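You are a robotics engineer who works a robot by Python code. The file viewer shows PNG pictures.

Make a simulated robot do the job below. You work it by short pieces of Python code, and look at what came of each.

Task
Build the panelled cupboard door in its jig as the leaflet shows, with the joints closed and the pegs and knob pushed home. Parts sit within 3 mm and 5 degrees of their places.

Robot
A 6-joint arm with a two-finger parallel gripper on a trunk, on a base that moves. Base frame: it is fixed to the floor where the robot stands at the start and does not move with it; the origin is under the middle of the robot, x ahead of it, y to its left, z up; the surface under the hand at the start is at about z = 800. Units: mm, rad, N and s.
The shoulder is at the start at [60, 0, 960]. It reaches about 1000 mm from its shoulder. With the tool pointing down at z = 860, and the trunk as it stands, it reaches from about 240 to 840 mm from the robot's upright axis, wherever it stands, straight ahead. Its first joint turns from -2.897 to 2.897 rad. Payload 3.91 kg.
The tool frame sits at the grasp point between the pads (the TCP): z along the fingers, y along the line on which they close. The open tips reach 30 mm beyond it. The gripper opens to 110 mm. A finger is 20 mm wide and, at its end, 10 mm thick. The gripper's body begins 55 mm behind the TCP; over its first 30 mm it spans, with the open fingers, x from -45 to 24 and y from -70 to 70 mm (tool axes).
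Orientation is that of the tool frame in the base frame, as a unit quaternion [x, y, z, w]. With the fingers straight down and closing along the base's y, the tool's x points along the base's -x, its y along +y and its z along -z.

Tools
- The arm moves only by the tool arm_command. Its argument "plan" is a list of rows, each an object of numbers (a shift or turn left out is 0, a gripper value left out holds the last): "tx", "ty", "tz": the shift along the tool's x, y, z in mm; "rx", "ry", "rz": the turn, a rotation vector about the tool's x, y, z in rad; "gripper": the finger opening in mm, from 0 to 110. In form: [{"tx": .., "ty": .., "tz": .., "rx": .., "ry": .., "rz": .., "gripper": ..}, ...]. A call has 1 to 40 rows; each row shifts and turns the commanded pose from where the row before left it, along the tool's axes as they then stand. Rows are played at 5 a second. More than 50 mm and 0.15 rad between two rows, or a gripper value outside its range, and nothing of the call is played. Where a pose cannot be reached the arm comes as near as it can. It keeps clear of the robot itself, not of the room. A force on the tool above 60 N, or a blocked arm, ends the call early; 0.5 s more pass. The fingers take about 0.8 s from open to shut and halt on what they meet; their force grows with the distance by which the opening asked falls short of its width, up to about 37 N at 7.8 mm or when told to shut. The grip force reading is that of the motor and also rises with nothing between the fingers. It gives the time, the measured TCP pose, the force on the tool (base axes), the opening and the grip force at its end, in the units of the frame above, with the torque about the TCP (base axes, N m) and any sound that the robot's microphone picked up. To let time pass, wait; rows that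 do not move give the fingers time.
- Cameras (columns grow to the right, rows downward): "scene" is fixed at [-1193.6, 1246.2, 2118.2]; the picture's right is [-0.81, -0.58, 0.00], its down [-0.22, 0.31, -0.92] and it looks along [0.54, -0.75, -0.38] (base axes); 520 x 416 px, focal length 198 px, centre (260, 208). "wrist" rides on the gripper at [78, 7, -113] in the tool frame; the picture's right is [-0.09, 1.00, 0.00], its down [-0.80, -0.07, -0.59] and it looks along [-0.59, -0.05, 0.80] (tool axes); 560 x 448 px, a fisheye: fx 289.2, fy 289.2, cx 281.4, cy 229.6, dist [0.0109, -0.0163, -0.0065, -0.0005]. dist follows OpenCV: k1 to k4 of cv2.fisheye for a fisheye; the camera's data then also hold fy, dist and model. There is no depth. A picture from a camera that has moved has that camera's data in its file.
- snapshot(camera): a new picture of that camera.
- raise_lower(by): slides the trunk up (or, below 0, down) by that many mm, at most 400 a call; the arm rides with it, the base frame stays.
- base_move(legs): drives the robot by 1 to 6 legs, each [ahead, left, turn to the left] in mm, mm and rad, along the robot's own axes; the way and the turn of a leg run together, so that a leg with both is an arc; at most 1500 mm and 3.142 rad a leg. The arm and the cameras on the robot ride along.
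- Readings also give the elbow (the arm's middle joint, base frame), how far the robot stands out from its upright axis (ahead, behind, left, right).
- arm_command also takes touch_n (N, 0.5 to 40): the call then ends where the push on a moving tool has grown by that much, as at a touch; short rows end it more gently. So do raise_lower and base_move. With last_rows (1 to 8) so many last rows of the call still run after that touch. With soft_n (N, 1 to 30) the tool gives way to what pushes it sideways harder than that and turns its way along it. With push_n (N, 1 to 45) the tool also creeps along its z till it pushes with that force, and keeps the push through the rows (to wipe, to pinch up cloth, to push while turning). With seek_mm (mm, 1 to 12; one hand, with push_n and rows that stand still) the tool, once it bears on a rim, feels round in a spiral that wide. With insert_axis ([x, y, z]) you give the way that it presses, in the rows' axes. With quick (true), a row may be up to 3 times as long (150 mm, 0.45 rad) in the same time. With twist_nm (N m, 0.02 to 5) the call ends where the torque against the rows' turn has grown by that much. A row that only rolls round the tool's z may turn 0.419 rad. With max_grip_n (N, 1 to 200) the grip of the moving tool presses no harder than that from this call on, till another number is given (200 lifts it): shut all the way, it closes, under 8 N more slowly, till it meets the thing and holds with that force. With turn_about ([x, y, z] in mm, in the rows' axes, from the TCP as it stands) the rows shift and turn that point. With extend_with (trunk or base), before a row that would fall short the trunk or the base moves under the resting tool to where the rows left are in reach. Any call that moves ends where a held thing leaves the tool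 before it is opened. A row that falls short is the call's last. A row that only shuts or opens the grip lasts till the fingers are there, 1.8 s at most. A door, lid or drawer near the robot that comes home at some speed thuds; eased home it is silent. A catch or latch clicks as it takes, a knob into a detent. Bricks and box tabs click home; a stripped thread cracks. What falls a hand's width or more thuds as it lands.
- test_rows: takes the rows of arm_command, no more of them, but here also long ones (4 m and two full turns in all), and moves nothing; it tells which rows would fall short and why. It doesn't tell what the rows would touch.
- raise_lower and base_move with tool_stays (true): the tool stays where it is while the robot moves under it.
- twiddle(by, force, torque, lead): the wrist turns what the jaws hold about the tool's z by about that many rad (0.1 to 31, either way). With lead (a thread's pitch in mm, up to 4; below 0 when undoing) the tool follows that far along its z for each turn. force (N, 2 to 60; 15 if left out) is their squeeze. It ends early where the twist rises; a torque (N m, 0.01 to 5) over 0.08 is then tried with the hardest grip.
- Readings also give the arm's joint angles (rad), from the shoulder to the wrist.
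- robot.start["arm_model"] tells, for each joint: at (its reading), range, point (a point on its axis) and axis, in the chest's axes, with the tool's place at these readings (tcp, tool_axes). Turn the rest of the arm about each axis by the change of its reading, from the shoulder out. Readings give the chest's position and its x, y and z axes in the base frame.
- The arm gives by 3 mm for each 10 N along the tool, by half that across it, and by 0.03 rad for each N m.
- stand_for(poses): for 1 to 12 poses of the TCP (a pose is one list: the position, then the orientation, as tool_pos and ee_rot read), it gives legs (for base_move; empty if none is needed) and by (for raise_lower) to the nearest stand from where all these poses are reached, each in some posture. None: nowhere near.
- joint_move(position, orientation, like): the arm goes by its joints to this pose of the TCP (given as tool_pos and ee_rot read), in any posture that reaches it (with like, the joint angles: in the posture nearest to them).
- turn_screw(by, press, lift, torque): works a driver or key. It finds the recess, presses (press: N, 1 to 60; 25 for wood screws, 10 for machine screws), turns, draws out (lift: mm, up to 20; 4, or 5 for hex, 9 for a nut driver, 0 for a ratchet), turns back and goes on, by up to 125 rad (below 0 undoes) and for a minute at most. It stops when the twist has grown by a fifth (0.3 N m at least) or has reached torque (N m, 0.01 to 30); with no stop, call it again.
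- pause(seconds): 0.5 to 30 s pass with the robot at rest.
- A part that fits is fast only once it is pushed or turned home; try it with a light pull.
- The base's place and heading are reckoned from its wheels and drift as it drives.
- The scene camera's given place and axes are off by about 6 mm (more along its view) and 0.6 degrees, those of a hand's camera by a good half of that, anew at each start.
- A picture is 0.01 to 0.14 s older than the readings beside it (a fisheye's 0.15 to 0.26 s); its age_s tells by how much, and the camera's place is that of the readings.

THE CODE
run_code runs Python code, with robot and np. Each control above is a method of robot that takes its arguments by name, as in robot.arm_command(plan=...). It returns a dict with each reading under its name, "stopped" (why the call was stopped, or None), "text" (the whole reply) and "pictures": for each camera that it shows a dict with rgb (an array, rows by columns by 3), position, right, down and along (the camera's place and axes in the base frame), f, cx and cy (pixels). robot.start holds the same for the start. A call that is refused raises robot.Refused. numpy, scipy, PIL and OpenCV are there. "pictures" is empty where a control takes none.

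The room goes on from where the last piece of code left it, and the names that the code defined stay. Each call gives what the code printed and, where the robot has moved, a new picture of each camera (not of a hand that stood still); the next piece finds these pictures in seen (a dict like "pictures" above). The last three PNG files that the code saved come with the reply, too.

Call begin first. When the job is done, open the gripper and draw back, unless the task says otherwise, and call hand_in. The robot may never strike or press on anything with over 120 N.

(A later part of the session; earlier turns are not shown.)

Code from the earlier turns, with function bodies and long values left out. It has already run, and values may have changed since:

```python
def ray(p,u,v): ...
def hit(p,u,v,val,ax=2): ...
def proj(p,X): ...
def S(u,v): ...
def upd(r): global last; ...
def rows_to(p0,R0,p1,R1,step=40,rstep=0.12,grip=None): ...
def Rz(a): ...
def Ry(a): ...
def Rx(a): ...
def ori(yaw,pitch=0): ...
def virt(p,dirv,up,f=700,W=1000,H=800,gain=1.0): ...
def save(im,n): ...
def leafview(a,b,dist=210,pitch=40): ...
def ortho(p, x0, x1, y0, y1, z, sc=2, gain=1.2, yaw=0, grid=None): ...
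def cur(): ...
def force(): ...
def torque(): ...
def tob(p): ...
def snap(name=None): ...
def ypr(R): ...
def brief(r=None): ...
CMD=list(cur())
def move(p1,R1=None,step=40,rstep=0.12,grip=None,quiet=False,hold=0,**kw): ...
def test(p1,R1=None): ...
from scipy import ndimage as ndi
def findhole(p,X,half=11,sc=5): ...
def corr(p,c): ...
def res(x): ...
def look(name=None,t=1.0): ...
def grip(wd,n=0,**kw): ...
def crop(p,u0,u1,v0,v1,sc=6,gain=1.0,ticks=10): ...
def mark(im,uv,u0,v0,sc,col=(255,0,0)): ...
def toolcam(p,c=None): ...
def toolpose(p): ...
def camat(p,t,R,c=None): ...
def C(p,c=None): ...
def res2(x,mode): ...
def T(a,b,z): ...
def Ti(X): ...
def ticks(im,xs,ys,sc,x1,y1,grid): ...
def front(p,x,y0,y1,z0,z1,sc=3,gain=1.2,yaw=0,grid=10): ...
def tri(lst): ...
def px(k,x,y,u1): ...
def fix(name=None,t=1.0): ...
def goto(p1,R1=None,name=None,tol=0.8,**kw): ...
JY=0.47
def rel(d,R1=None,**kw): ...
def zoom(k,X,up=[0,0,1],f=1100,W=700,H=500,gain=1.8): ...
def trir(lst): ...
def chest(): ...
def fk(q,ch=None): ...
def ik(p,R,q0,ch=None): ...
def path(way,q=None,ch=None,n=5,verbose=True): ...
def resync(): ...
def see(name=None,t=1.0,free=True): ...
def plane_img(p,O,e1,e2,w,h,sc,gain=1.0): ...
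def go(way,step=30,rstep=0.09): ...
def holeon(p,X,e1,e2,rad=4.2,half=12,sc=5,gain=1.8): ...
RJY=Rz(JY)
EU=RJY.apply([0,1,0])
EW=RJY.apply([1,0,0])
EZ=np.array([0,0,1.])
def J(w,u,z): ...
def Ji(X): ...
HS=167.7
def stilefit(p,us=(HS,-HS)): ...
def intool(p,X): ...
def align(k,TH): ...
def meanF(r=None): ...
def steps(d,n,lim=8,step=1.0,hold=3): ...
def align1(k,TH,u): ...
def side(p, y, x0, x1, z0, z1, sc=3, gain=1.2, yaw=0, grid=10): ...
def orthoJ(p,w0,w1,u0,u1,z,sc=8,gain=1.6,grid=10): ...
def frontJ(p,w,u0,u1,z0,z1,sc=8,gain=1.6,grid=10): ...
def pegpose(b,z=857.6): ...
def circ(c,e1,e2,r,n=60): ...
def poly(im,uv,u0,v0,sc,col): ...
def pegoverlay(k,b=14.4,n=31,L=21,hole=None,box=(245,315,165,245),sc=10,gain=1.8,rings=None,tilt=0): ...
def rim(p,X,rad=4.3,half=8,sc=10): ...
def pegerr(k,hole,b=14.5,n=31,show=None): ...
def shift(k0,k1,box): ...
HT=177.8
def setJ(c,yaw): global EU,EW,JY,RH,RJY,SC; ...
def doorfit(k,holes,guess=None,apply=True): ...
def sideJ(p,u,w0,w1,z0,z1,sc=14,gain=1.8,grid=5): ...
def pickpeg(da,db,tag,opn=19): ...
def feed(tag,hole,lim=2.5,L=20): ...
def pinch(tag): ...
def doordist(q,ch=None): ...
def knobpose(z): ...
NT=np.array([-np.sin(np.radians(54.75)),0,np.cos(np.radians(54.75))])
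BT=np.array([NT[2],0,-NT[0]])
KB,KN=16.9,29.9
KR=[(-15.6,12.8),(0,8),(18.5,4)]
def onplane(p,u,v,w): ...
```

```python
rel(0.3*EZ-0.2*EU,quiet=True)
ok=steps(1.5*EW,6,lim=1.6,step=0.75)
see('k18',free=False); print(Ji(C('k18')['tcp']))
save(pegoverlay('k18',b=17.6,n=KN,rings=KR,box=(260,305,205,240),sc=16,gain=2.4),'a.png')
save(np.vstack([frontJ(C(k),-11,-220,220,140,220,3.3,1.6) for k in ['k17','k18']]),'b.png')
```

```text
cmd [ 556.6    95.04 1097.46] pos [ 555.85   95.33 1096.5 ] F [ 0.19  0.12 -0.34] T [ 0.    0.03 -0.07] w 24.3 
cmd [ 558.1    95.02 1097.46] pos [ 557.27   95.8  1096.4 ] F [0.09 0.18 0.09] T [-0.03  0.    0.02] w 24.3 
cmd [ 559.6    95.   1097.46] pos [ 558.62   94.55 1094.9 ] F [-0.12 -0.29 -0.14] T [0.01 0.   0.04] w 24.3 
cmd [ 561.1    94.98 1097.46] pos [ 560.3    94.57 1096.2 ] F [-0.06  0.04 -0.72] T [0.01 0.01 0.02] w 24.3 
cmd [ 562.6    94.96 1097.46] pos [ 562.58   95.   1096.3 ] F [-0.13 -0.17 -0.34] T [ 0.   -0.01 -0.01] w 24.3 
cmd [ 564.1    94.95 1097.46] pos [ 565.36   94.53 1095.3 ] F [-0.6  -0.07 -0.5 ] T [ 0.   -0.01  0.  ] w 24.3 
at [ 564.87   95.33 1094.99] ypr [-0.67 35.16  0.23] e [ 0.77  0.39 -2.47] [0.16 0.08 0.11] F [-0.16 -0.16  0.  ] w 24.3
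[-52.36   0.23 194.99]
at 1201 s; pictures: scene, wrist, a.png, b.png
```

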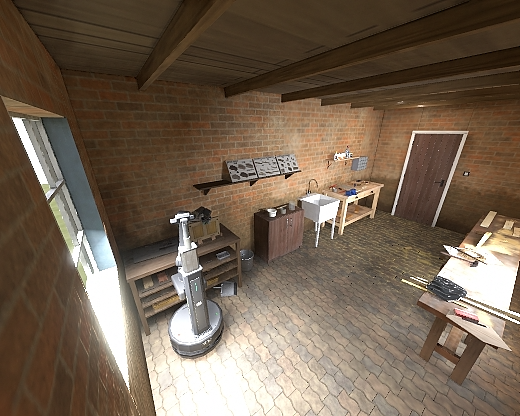

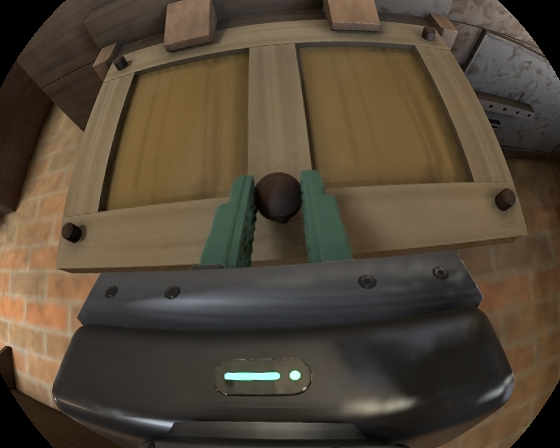

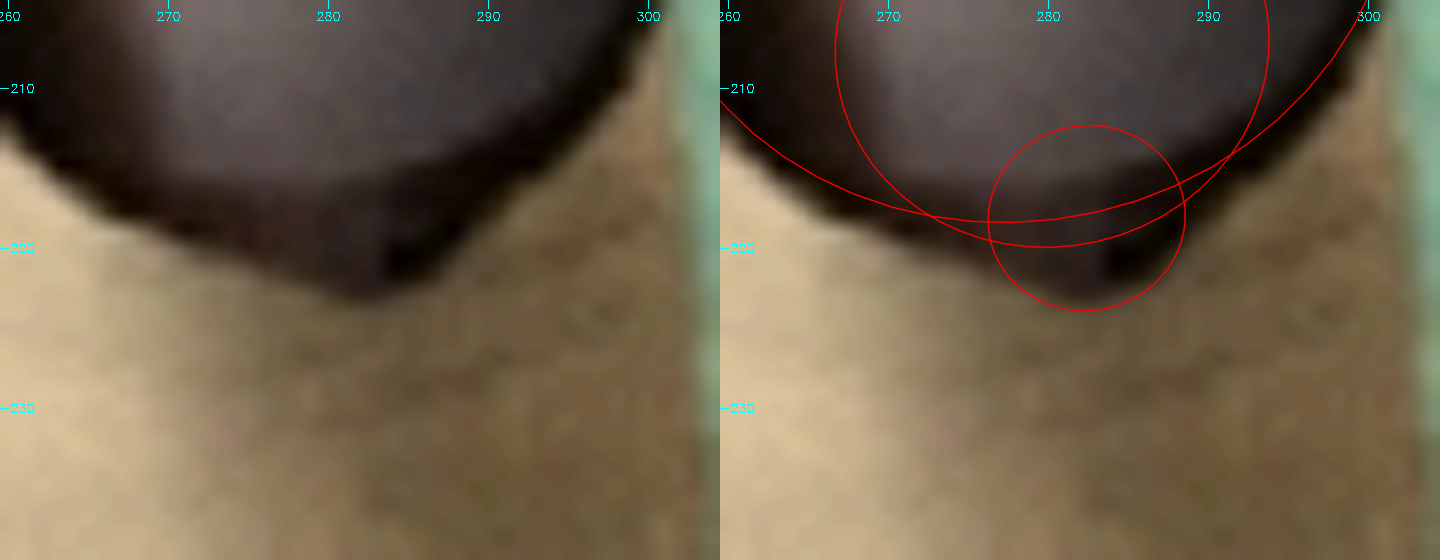

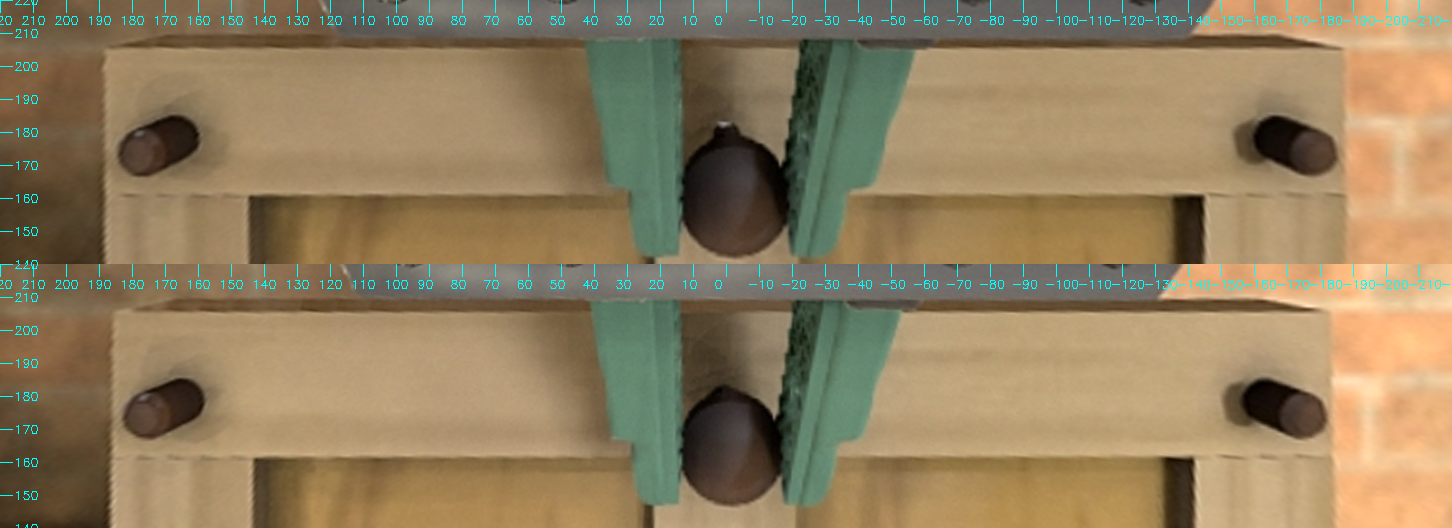

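```python
def doorface(k):
    p=C(k); im=frontJ(p,-11,-220,220,192,202,4,1.0,grid=1000).astype(float); g=(im[...,0]-im[...,2]*1.2).mean(0); g2=im.mean((0,2))
    col=im.mean(0); gr=np.linalg.norm(np.gradient(ndi.gaussian_filter1d(col,1.5,axis=0),axis=0),axis=1); u=220-np.arange(len(gr))/4
    m=(u>176)&(u<196); ul=u[m][gr[m].argmax()]; m=(u<-176)&(u>-196); ur=u[m][gr[m].argmax()]
    cw=Ji(p['position'])[0]; wf=cw+(-11-cw)*379.5/(ul-ur); return wf,wf-Ji(p['tcp'])[0],ul,ur
print([np.round(doorface(k),1) for k in ['k14','k15','k16','k17','k18']])
for i in range(4):
    for j in range(2):
        F=RJY.inv().apply(meanF()) if j or i else np.array([0,0,-0.5])
        adj=np.clip(0.35*F,-0.4,0.4); adj[0]=0
        steps(RJY.apply([1.5,adj[1],adj[2]]),1,lim=9,step=0.75,hold=6)
    see('k19',t=0.6,free=False); print('face, gap',np.round(doorface('k19'),1))
    if np.linalg.norm(meanF())>1.8 or doorface('k19')[0]>-2: break
```

```text
[array([  -9.7,   56. ,  188.5, -188.2]), array([  -2.5,   50.7,  181.2, -180. ]), array([  -9.2,   55. ,  188.2, -187.5]), array([  -9.3,   53.5,  188.5, -187.5]), array([  -6.3,   46. ,  186. , -183.2])]
cmd [ 565.6    94.93 1097.28] pos [ 564.83   95.2  1095.1 ] F [-0.07 -0.21 -1.11] T [-0.04  0.05  0.01] w 24.3 
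cmd [ 567.1    94.84 1096.89] pos [ 566.22   95.44 1096.5 ] F [ 0.05 -0.03 -1.05] T [-0.01  0.02  0.01] w 24.3 
at [ 565.72   95.25 1096.18] ypr [-0.7  35.15  0.21] e [-1.38  0.42 -0.71] [0.15 0.09 0.08] F [-0.6  -0.41 -1.1 ] w 24.3
face, gap [  -5.8   45.7  185.  -183. ]
cmd [ 568.6    94.77 1096.6 ] pos [ 567.5    93.44 1096.4 ] F [ 0.35 -0.02 -1.03] T [ 0.    0.02 -0.01] w 24.3 
cmd [ 570.1    94.74 1096.24] pos [ 570.01   95.1  1095.9 ] F [-0.18 -0.25 -0.53] T [0.   0.03 0.  ] w 24.3 
at [ 569.45   95.18 1095.8 ] ypr [-0.62 35.3   0.17] e [-0.64  0.44 -0.44] [ 0.12 -0.06  0.13] F [-0.38 -0.12 -0.1 ] w 24.3
face, gap [  -9.1   38.6  188.8 -186.5]
cmd [ 571.59   94.72 1096.01] pos [ 571.72   94.71 1095.8 ] F [ 0.04 -0.08  0.27] T [-0.02 -0.03  0.03] w 24.3 
cmd [ 573.09   94.68 1096.1 ] pos [ 573.04   94.19 1094.5 ] F [-0.24  0.23 -0.05] T [ 0.03 -0.   -0.01] w 24.3 
at [ 572.33   94.56 1095.16] ypr [-0.63 35.22  0.26] e [-0.77 -0.11 -0.95] [0.19 0.02 0.17] F [ 0.01  0.95 -0.3 ] w 24.3
face, gap [  -9.3   35.6  188.5 -187. ]
cmd [ 574.6    94.94 1096.02] pos [ 574.37   94.94 1094.5 ] F [-0.02 -0.72 -0.03] T [-0.03  0.02  0.02] w 24.3 
cmd [ 576.09   94.67 1096.01] pos [ 575.9    95.43 1095.2 ] F [-0.06 -0.13  0.91] T [ 0.05 -0.04 -0.03] w 24.3 
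at [ 575.4    94.94 1094.68] ypr [-0.71 35.33  0.2 ] e [-0.69  0.26 -1.33] [ 0.14 -0.08  0.06] F [-0.69  1.14  1.  ] w 24.3
face, gap [  -9.7   32.1  188.8 -187.8]
at 1219 s; pictures: scene, wrist
```

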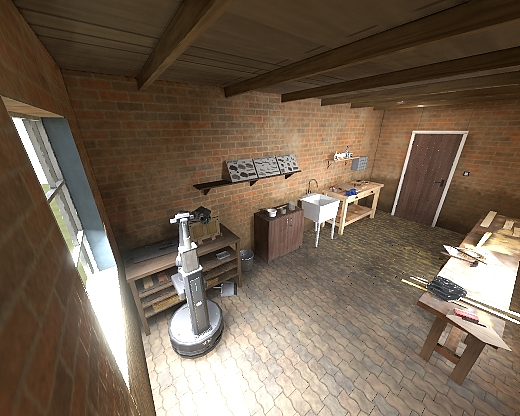

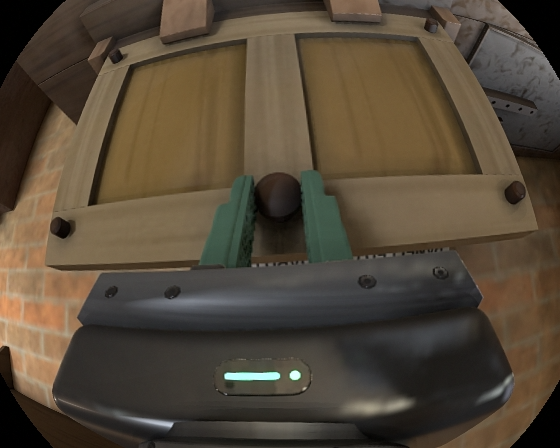

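```python
steps(RJY.apply([1.2,0,0.3]),1,lim=9,step=0.6,hold=5); steps(1.0*EW,1,lim=9,step=0.5,hold=5)
see('k20',t=0.6,free=False); print('face, gap',np.round(doorface('k20'),1))
grip(42,1); rel(-45*EW+20*EZ,step=10,quiet=True); see('k21')
RV=ori(-90+JY,0)
ok=go([(J(-90,20,280),ori(-40,15)),(J(-20,0,280),RV)]); grip(70)
move(J(-19,-10,250),RV,step=8,quiet=True); see('k22')
p=C('k22'); print(Ji(p['tcp']),Ji(CMD[0]),Ji(p['position']))
save(np.hstack([orthoJ(p,-45,25,-30,30,z,10,1.8) for z in (205,HT)]),'a.png')
```

```text
cmd [ 577.29   94.66 1096.31] pos [ 576.81   94.57 1095.  ] F [ 0.18  0.27 -0.14] T [ 0.    0.02 -0.02] w 24.3 
cmd [ 578.29   94.65 1096.31] pos [ 577.69   94.44 1096.1 ] F [ 0.02  0.35 -0.21] T [-0.03  0.01  0.02] w 24.3 
at [ 577.7    94.23 1095.83] ypr [-0.72 35.2   0.26] e [-0.59 -0.42 -0.48] [0.19 0.04 0.09] F [ 0.21 -0.98 -0.5 ] w 24.3
face, gap [  -9.7   29.9  188.2 -188. ]
t 1223.9 pos [ 578.04   94.66 1096.4 ] ypr [-0.71 35.2   0.39] F [ 0.59 -0.86  0.7 ] T [ 0.02 -0.04 -0.02] w 42.4 gf 0.1 
   | mean force: [0.0, 0.12, -0.14]
at [ 533.04   95.42 1117.19] ypr [-0.73 35.2   0.27] e [-0.26  0.23  0.87] [0.2  0.04 0.07] F [ 0.1   0.66 -0.3 ] w 42.4
t 1232.7 pos [ 595.44   95.47 1178.5 ] ypr [-90.71   0.13   0.19] F [0.04 0.54 1.  ] T [-0.01  0.02 -0.02] w 70.6 gf 0.1 
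   | mean force: [-0.1, 0.12, -0.09]
at [ 596.79   85.07 1148.8 ] ypr [-90.66   0.17   0.21] e [-1.31  0.36 -1.2 ] [-0.17 -0.21  0.03] F [-0.19 -0.06 -0.2 ] w 70.6
[-20.31  -9.65 248.8 ] [-19.33  -9.91 249.7 ] [-12.    66.44 361.11]
at 1235 s; pictures: scene, wrist, a.png
```

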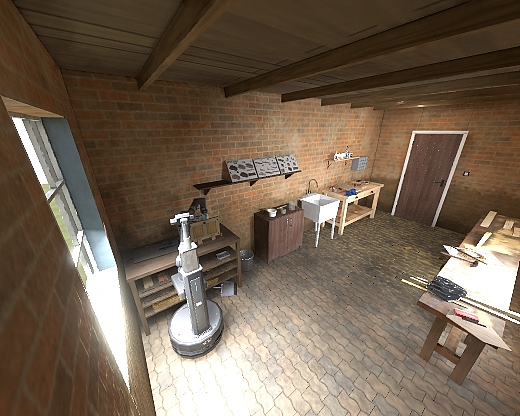

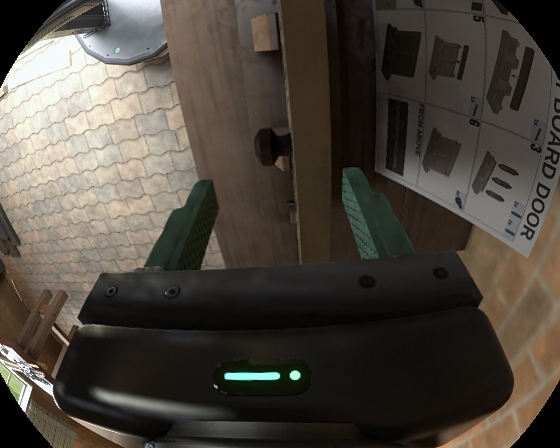

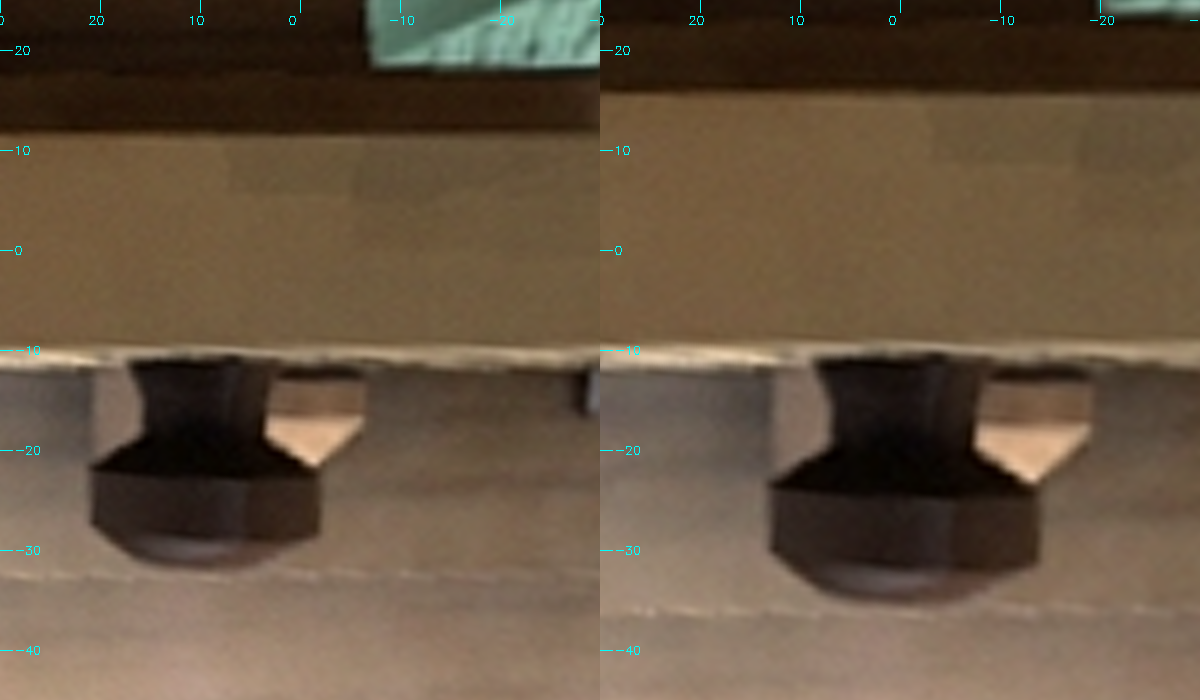

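```python
move(J(-10.6,0,250),RV,step=6,quiet=True)
r=move(J(-10.6,0,197),RV,step=4,touch_n=3)
if not r['stopped']:
    grip(0,3,max_grip_n=5); grip(0,5,max_grip_n=200); see('k23',free=False); grip(70,1)
    move(J(-10.6,0,260),RV,step=10,quiet=True)
    move(J(-19,-10,250),RV,step=8,quiet=True); see('k24')
    ims=[orthoJ(C('k24'),-45,20,-30,30,HT,10,2.0)]
    move(J(-19,HS-10,250),RV,step=20,quiet=True); see('k25'); ims.append(orthoJ(C('k25'),-45,20,HS-30,HS+30,HT,10,2.0)[:,:600])
    save(np.hstack(ims),'a.png')
```

```text
t 1239.2 pos [ 606.93   92.48 1097.2 ] ypr [-90.71   0.07   0.09] F [ 0.69 -0.51 -0.3 ] T [-0.03  0.01  0.  ] w 70.6 gf 0.1 
t 1244.9 pos [ 606.55   92.67 1097.  ] ypr [-90.64  -0.16  -0.03] F [0.92 0.4  0.4 ] T [ 0.   -0.01 -0.01] w 45.7 gf 3.9 
   | mean force: [0.12, -0.07, 0.15]
t 1246.2 pos [ 606.96   92.7  1097.  ] ypr [-90.64  -0.16  -0.03] F [ 0.31 -0.63  0.8 ] T [ 0.01 -0.06 -0.01] w 45.1 gf 34.8 
   | mean force: [0.33, -0.05, 0.11]
at [ 605.64   93.44 1096.93] ypr [-90.66  -0.17  -0.02] e [-0.98 -1.16 -0.07] [0.17 0.01 0.03] F [ 0.53 -0.67  0.4 ] w 45.1
t 1248.5 pos [ 606.53   94.66 1096.6 ] ypr [-90.65  -0.29  -0.21] F [ 0.54  0.6  -0.4 ] T [-0.01  0.02 -0.01] w 70.5 gf 0.1 
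   | mean force: [0.08, -0.11, -0.15]
at [ 596.56   84.22 1149.74] ypr [-90.64  -0.24  -0.09] e [-1.54 -0.48 -0.26] [0.25 0.08 0.05] F [-0.03 -0.22  0.9 ] w 70.5
at [ 599.13  252.39 1148.84] ypr [-90.66  -0.32  -0.14] e [-0.99  0.   -1.16] [0.32 0.13 0.03] F [0.23 0.92 0.5 ] w 70.5
at 1255 s; pictures: scene, wrist, a.png
```

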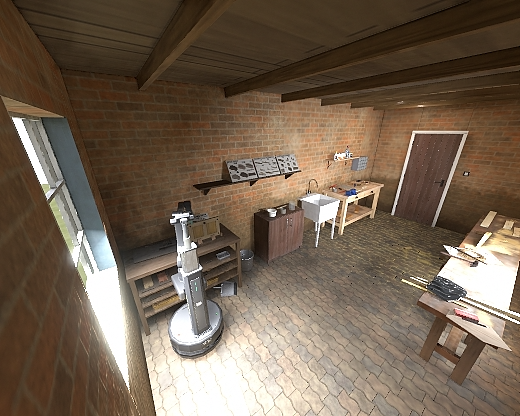

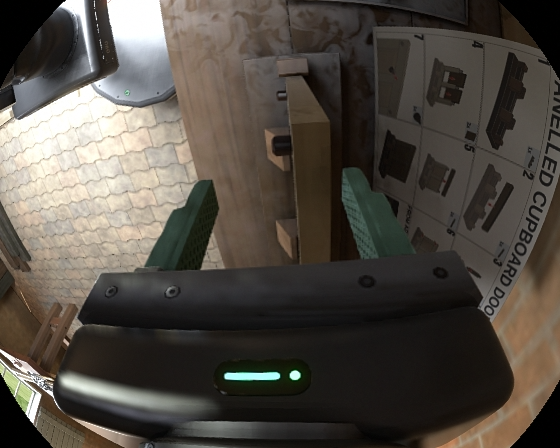

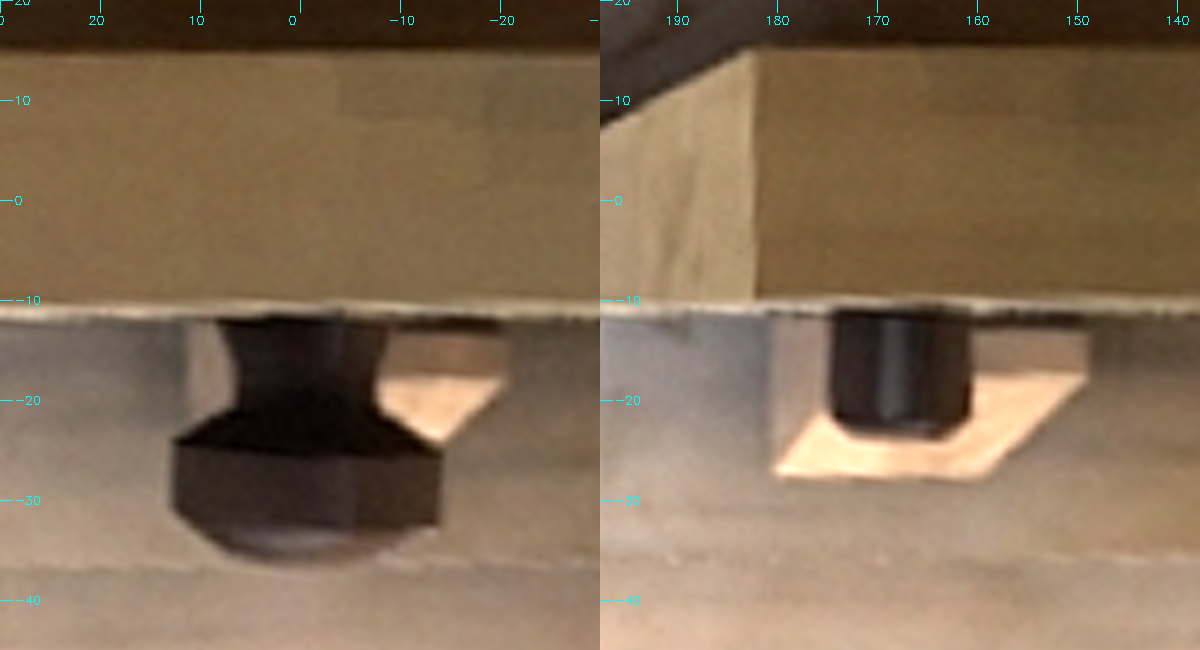

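```python
grip(110)
move(J(-20,-10,250),RV,step=20,quiet=True)
move(J(-20,-30,205),RV,step=6,quiet=True,touch_n=3); see('k26')
move(J(-26,-30,205),RV,step=6,quiet=True,touch_n=3); see('k27')
save(np.hstack([orthoJ(C(k),-45,15,-25,25,HT,14,2.2,5) for k in ['k26','k27']]),'a.png')
for k in ['k26','k27']: print(Ji(C(k)['position']))
```

```text
t 1256.4 pos [ 599.48  252.93 1148.8 ] ypr [-90.8    0.04   0.25] F [0.   0.63 0.7 ] T [ 0.02 -0.   -0.02] w 110.1 gf 0.0 
   | mean force: [0.0, -0.01, -0.07]
at [ 595.87   65.55 1105.1 ] ypr [-90.75   0.02   0.31] e [-0.99  0.83  0.1 ] [-0.03 -0.31 -0.05] F [ 0.19 -0.25 -0.4 ] w 110.1
at [ 590.45   64.51 1105.6 ] ypr [-90.7    0.03   0.31] e [-0.41 -0.28  0.6 ] [-0.03 -0.31 -0.01] F [ 0.03 -0.1   0.4 ] w 110.1
[-12.78  46.62 317.61]
[-18.24  45.52 318.1 ]
at 1264 s; pictures: scene, wrist, a.png
```

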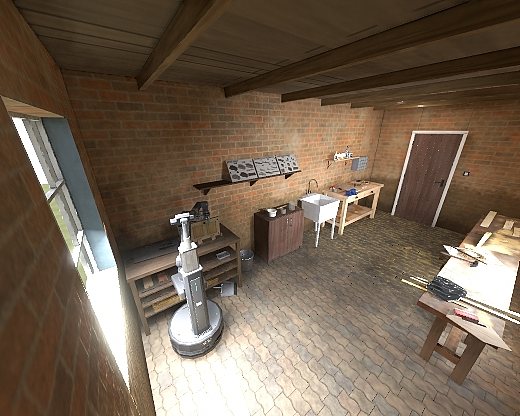

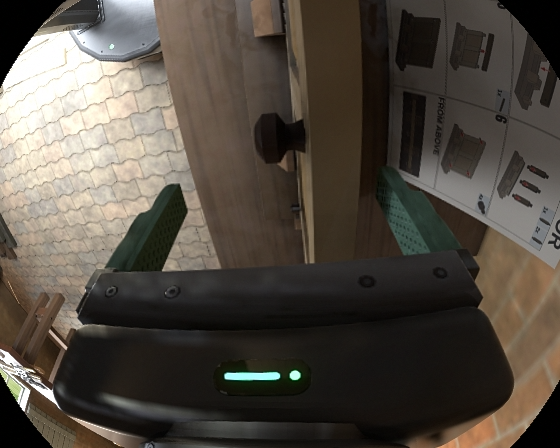

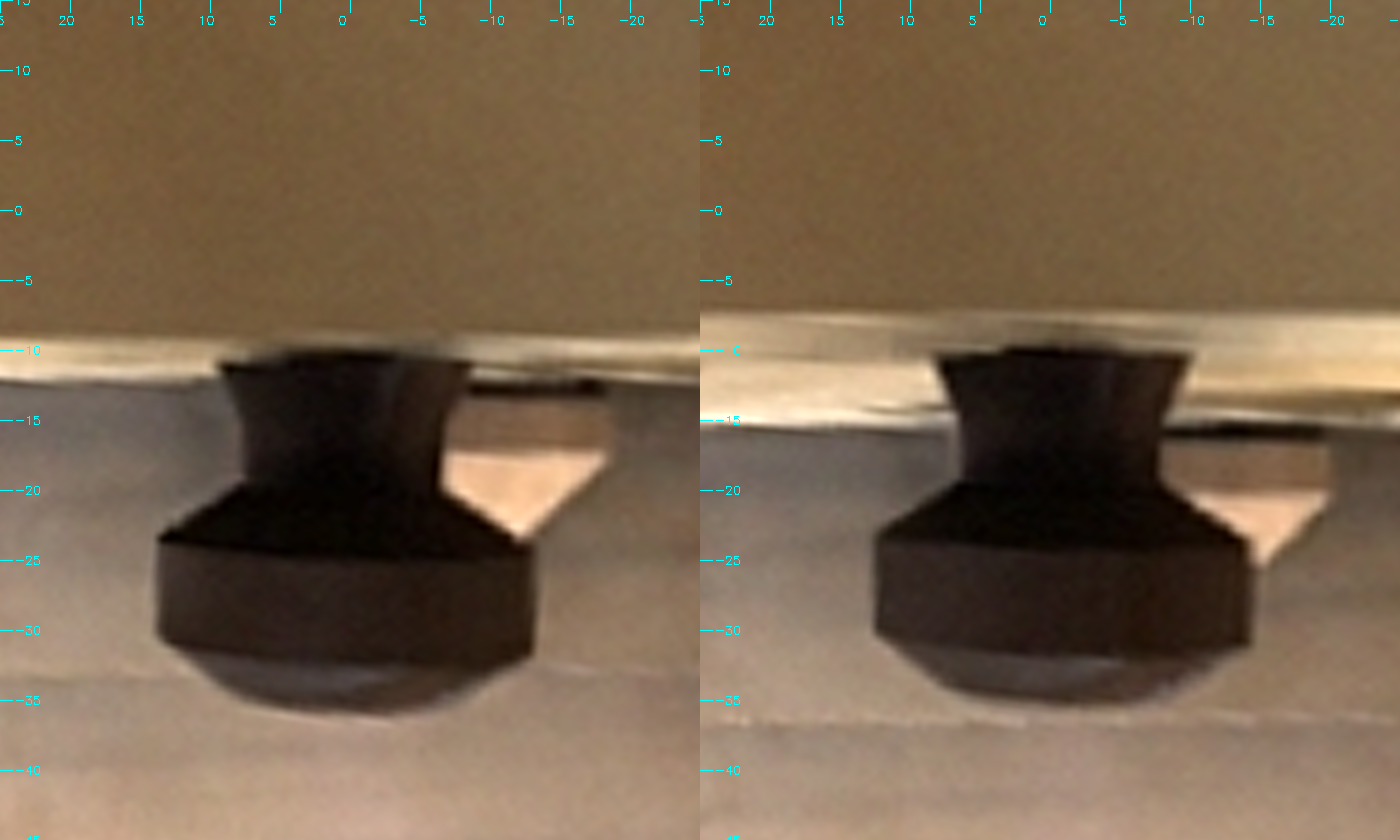

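```python
upd(robot.pause(seconds=20)); snap('k28')
print('creep knob',shift('k27','k28',(248,300,105,170)),'stile',shift('k27','k28',(298,372,40,110)))
grip(70)
move(J(-10.2,0,205),RV,step=4,quiet=True,touch_n=3)
r=move(J(-10.2,0,197),RV,step=4,touch_n=3)
grip(0,3,max_grip_n=5); grip(0,5,max_grip_n=200); see('k29',free=False)
print(meanF())
save(np.hstack([orthoJ(C(k),-45,15,-25,25,HT,14,2.2,5) for k in ['k28','k29']]),'a.png')
```

```text
creep knob [0.03 0.01] stile [0.   0.05]
t 1284.8 pos [ 591.32   64.8  1105.6 ] ypr [-90.8   -0.03   0.16] F [ 0.48  0.15 -0.7 ] T [-0.   -0.02  0.04] w 70.1 gf 0.0 
   | mean force: [-0.1, -0.2, 0.08]
t 1287.8 pos [ 608.21   94.05 1096.5 ] ypr [-90.8    0.19  -0.13] F [ 0.35 -0.1   0.7 ] T [ 0.01 -0.03  0.01] w 70.1 gf 0.1 
t 1293.6 pos [ 606.43   93.68 1095.4 ] ypr [-90.71  -0.04  -0.25] F [-0.09  0.6   0.8 ] T [ 0.02 -0.03  0.02] w 46.1 gf 4.0 
   | mean force: [-0.1, 0.28, 0.18]
t 1294.9 pos [ 606.37   93.87 1095.4 ] ypr [-90.8    0.09  -0.07] F [-0.32 -0.63  0.5 ] T [0.03 0.02 0.01] w 45.2 gf 34.4 
   | mean force: [-0.21, 0.17, 0.15]
at [ 606.68   94.11 1096.6 ] ypr [-90.7    0.13  -0.1 ] e [-0.34 -0.49 -0.4 ] [-0.13  0.1  -0.01] F [-0.48 -0.47  0.2 ] w 45.2
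[-0.64 -0.78  0.4 ]
at 1296 s; pictures: scene, wrist, a.png
```

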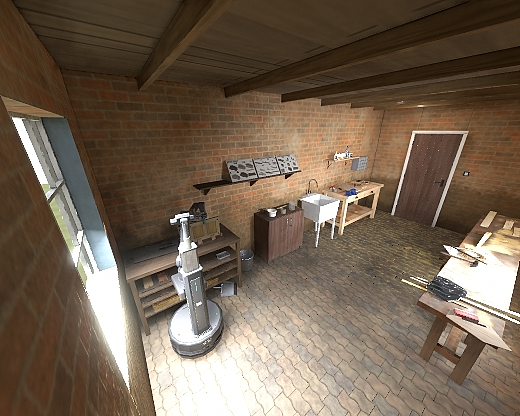

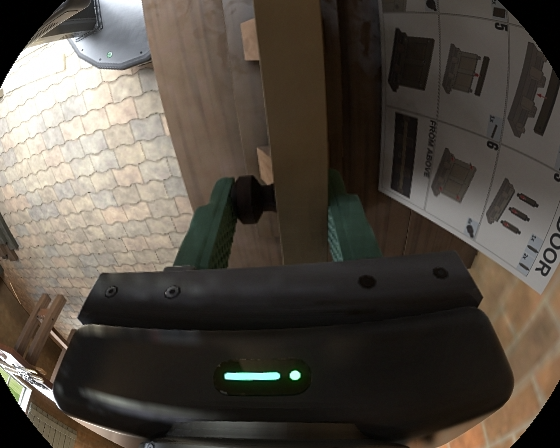

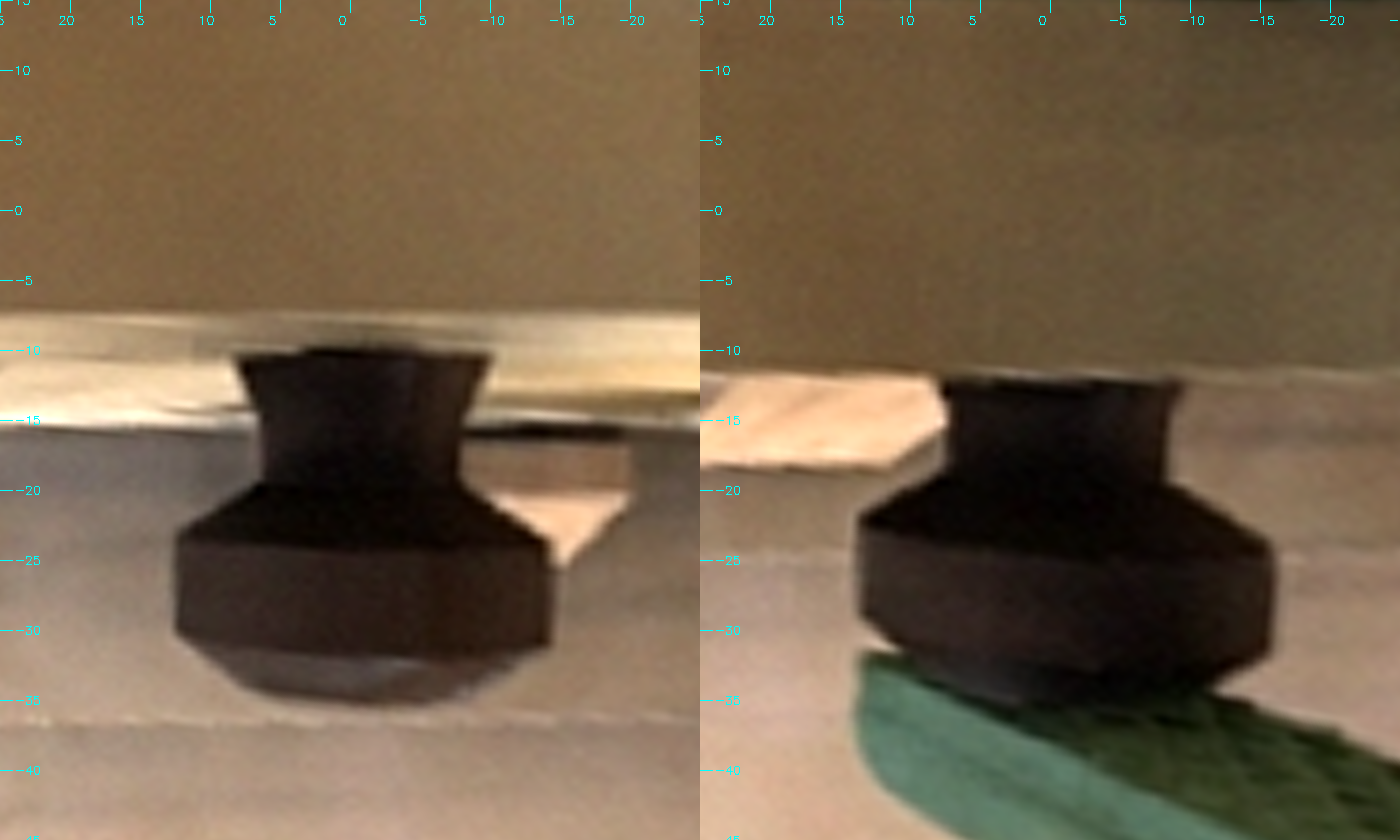

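```python
r=grip(0,2,max_grip_n=5)
r=grip(49,1)
r=grip(56,1)
r=grip(70,1,max_grip_n=200)
r=move(J(-10.2,0,260),RV,step=8)
r=grip(110)
```

```text
t 1298.7 pos [ 606.53   94.66 1096.7 ] ypr [-90.8    0.09  -0.07] F [ 0.66 -1.05  0.1 ] T [-0.03  0.01  0.  ] w 45.8 gf 5.2 
   | mean force: [-0.36, -0.33, 0.04]
t 1301.0 pos [ 606.85   95.29 1096.7 ] ypr [-90.8    0.09  -0.07] F [-0.64 -1.26  0.4 ] T [ 0.02 -0.03  0.  ] w 49.9 gf 0.1 
   | mean force: [-0.22, 0.06, -0.23]
t 1301.7 pos [ 606.59   93.21 1096.7 ] ypr [-90.8   -0.07  -0.09] F [-0.18  0.89 -0.4 ] T [-0.    0.01  0.  ] w 55.8 gf 0.2 
   | mean force: [-0.22, 0.03, -0.16]
t 1302.9 pos [ 606.14   92.96 1096.6 ] ypr [-90.8   -0.04  -0.25] F [ 0.48  0.15 -0.3 ] T [ 0.04  0.01 -0.02] w 69.7 gf 0.1 
   | mean force: [0.03, -0.07, 0.05]
t 1305.0 pos [ 607.25   92.79 1158.8 ] ypr [-90.8   -0.04  -0.25] F [-0.02  1.04 -0.1 ] T [ 0.02  0.01 -0.03] w 69.7 gf 0.1 
t 1305.9 pos [ 607.5   93.3 1158.6] ypr [-90.65  -0.13  -0.19] F [ 0.16 -0.16 -0.2 ] T [-0.01  0.02  0.01] w 109.6 gf 0.0 
   | mean force: [0.11, 0.13, 0.01]
at 1306 s; pictures: scene, wrist
```

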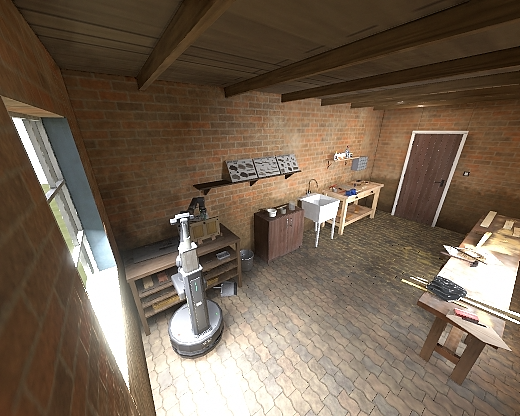

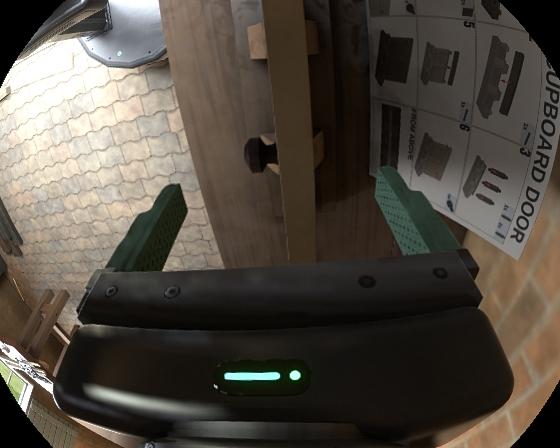

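```python
import inspect
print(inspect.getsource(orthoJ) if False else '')
r=move(J(-20,-30,260),RV,step=15)
r=move(J(-20,-30,205),RV,step=8,touch_n=4)
see('k3')
im=orthoJ(C('k3'),-45,15,-25,25,HT,14,2.2,5)
print(type(im))
try:
    save(im,'a.png')
except Exception as e: print(e)
```

```text
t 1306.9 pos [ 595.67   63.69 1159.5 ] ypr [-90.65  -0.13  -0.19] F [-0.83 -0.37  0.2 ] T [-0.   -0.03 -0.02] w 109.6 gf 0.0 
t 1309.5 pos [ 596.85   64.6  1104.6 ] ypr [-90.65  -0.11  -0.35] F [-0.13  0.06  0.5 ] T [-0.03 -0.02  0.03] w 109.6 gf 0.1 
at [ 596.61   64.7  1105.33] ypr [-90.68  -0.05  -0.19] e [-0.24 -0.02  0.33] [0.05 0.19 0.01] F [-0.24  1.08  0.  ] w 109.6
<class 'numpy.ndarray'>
at 1310 s; pictures: scene, wrist, a.png
```

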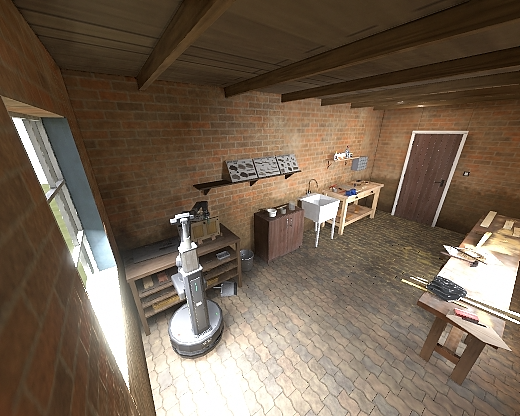

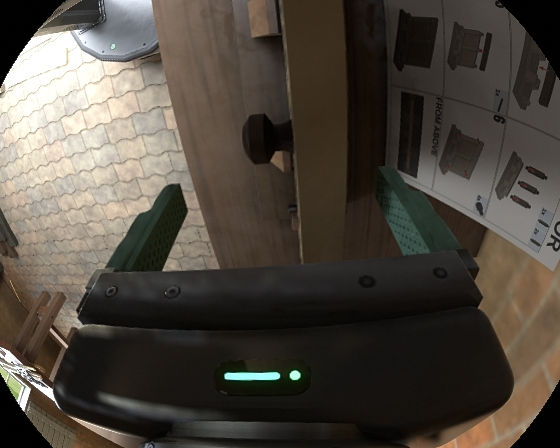

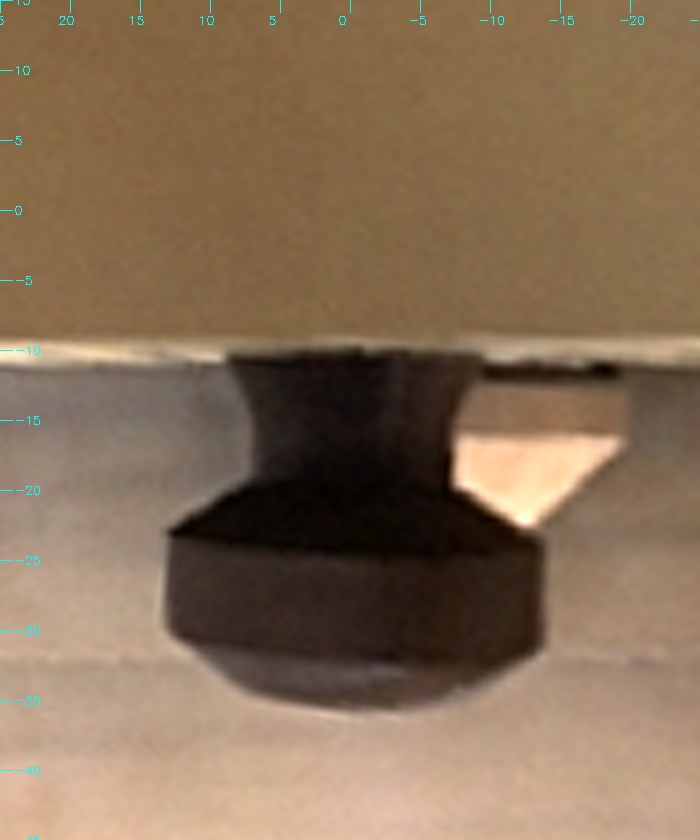

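```python
r=move(J(-20,-30,285),RV,step=12)
r=go([([500,150,1180],ori(-45,20)),([470,93,1110],ori(0,60))])
see('fin')
im=frontJ(C('fin'),-11,-220,220,-50,220,3.3,1.6)
save(im,'a.png')
```

```text
t 1312.4 pos [ 596.94   63.68 1184.4 ] ypr [-90.65  -0.13  -0.19] F [-0.13 -0.25 -0.7 ] T [-0.06 -0.02  0.  ] w 109.6 gf 0.1 
at [ 470.23   92.46 1108.63] ypr [-0.17 59.85 -0.04] e [ 0.23 -0.54 -1.37] [-0.02  0.15 -0.2 ] F [-0.85  0.35  0.8 ] w 109.6
at 1320 s; pictures: scene, wrist, a.png
```

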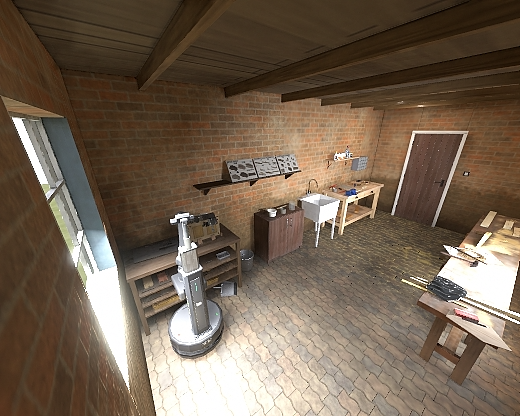

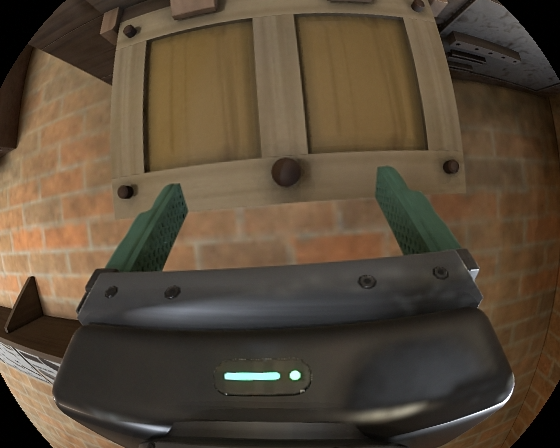

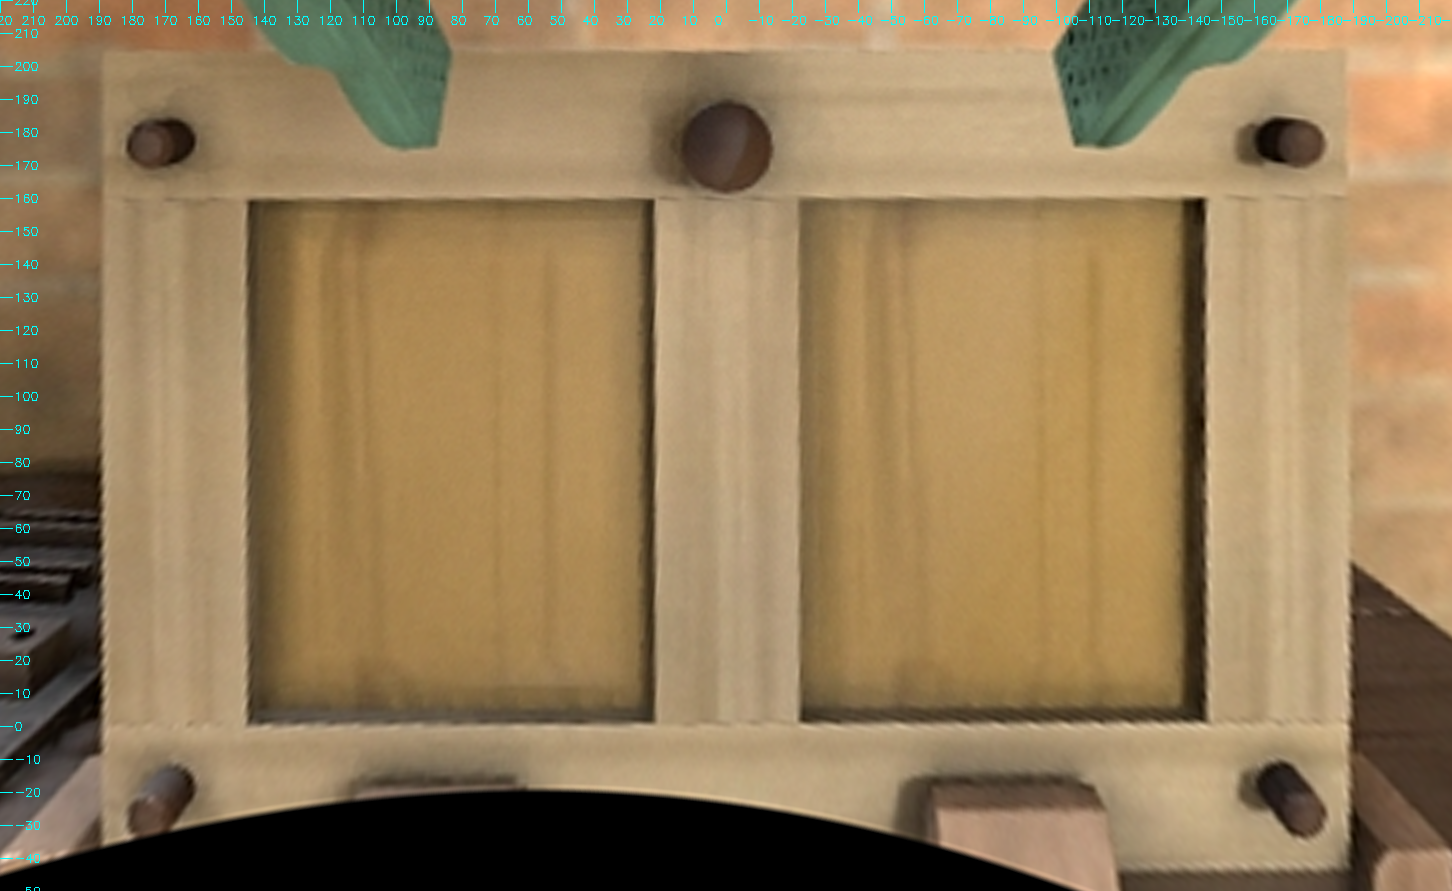

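```python
r=move(np.array([420,93,1100.]),ori(0,50),step=12)
robot.pause(seconds=10)
see('fin2')
c=C('fin2')
im=frontJ(c,-11,-230,230,-90,220,3.0,1.6)
save(im,'a.png')
im=frontJ(c,-23,-230,230,-90,220,3.0,1.6)
save(im,'b.png')
```

```text
t 1321.3 pos [ 420.33   93.99 1100.8 ] ypr [-0.33 50.19  0.32] F [ 0.82 -0.26  0.2 ] T [ 0.05 -0.02  0.  ] w 109.6 gf 0.0 
at [ 419.35   93.77 1100.04] ypr [-0.34 50.1   0.18] e [-0.65  0.77  0.04] [ 0.11 -0.1  -0.2 ] F [-0.44  0.07 -0.8 ] w 109.6
at 1332 s; pictures: scene, wrist, a.png, b.png
```

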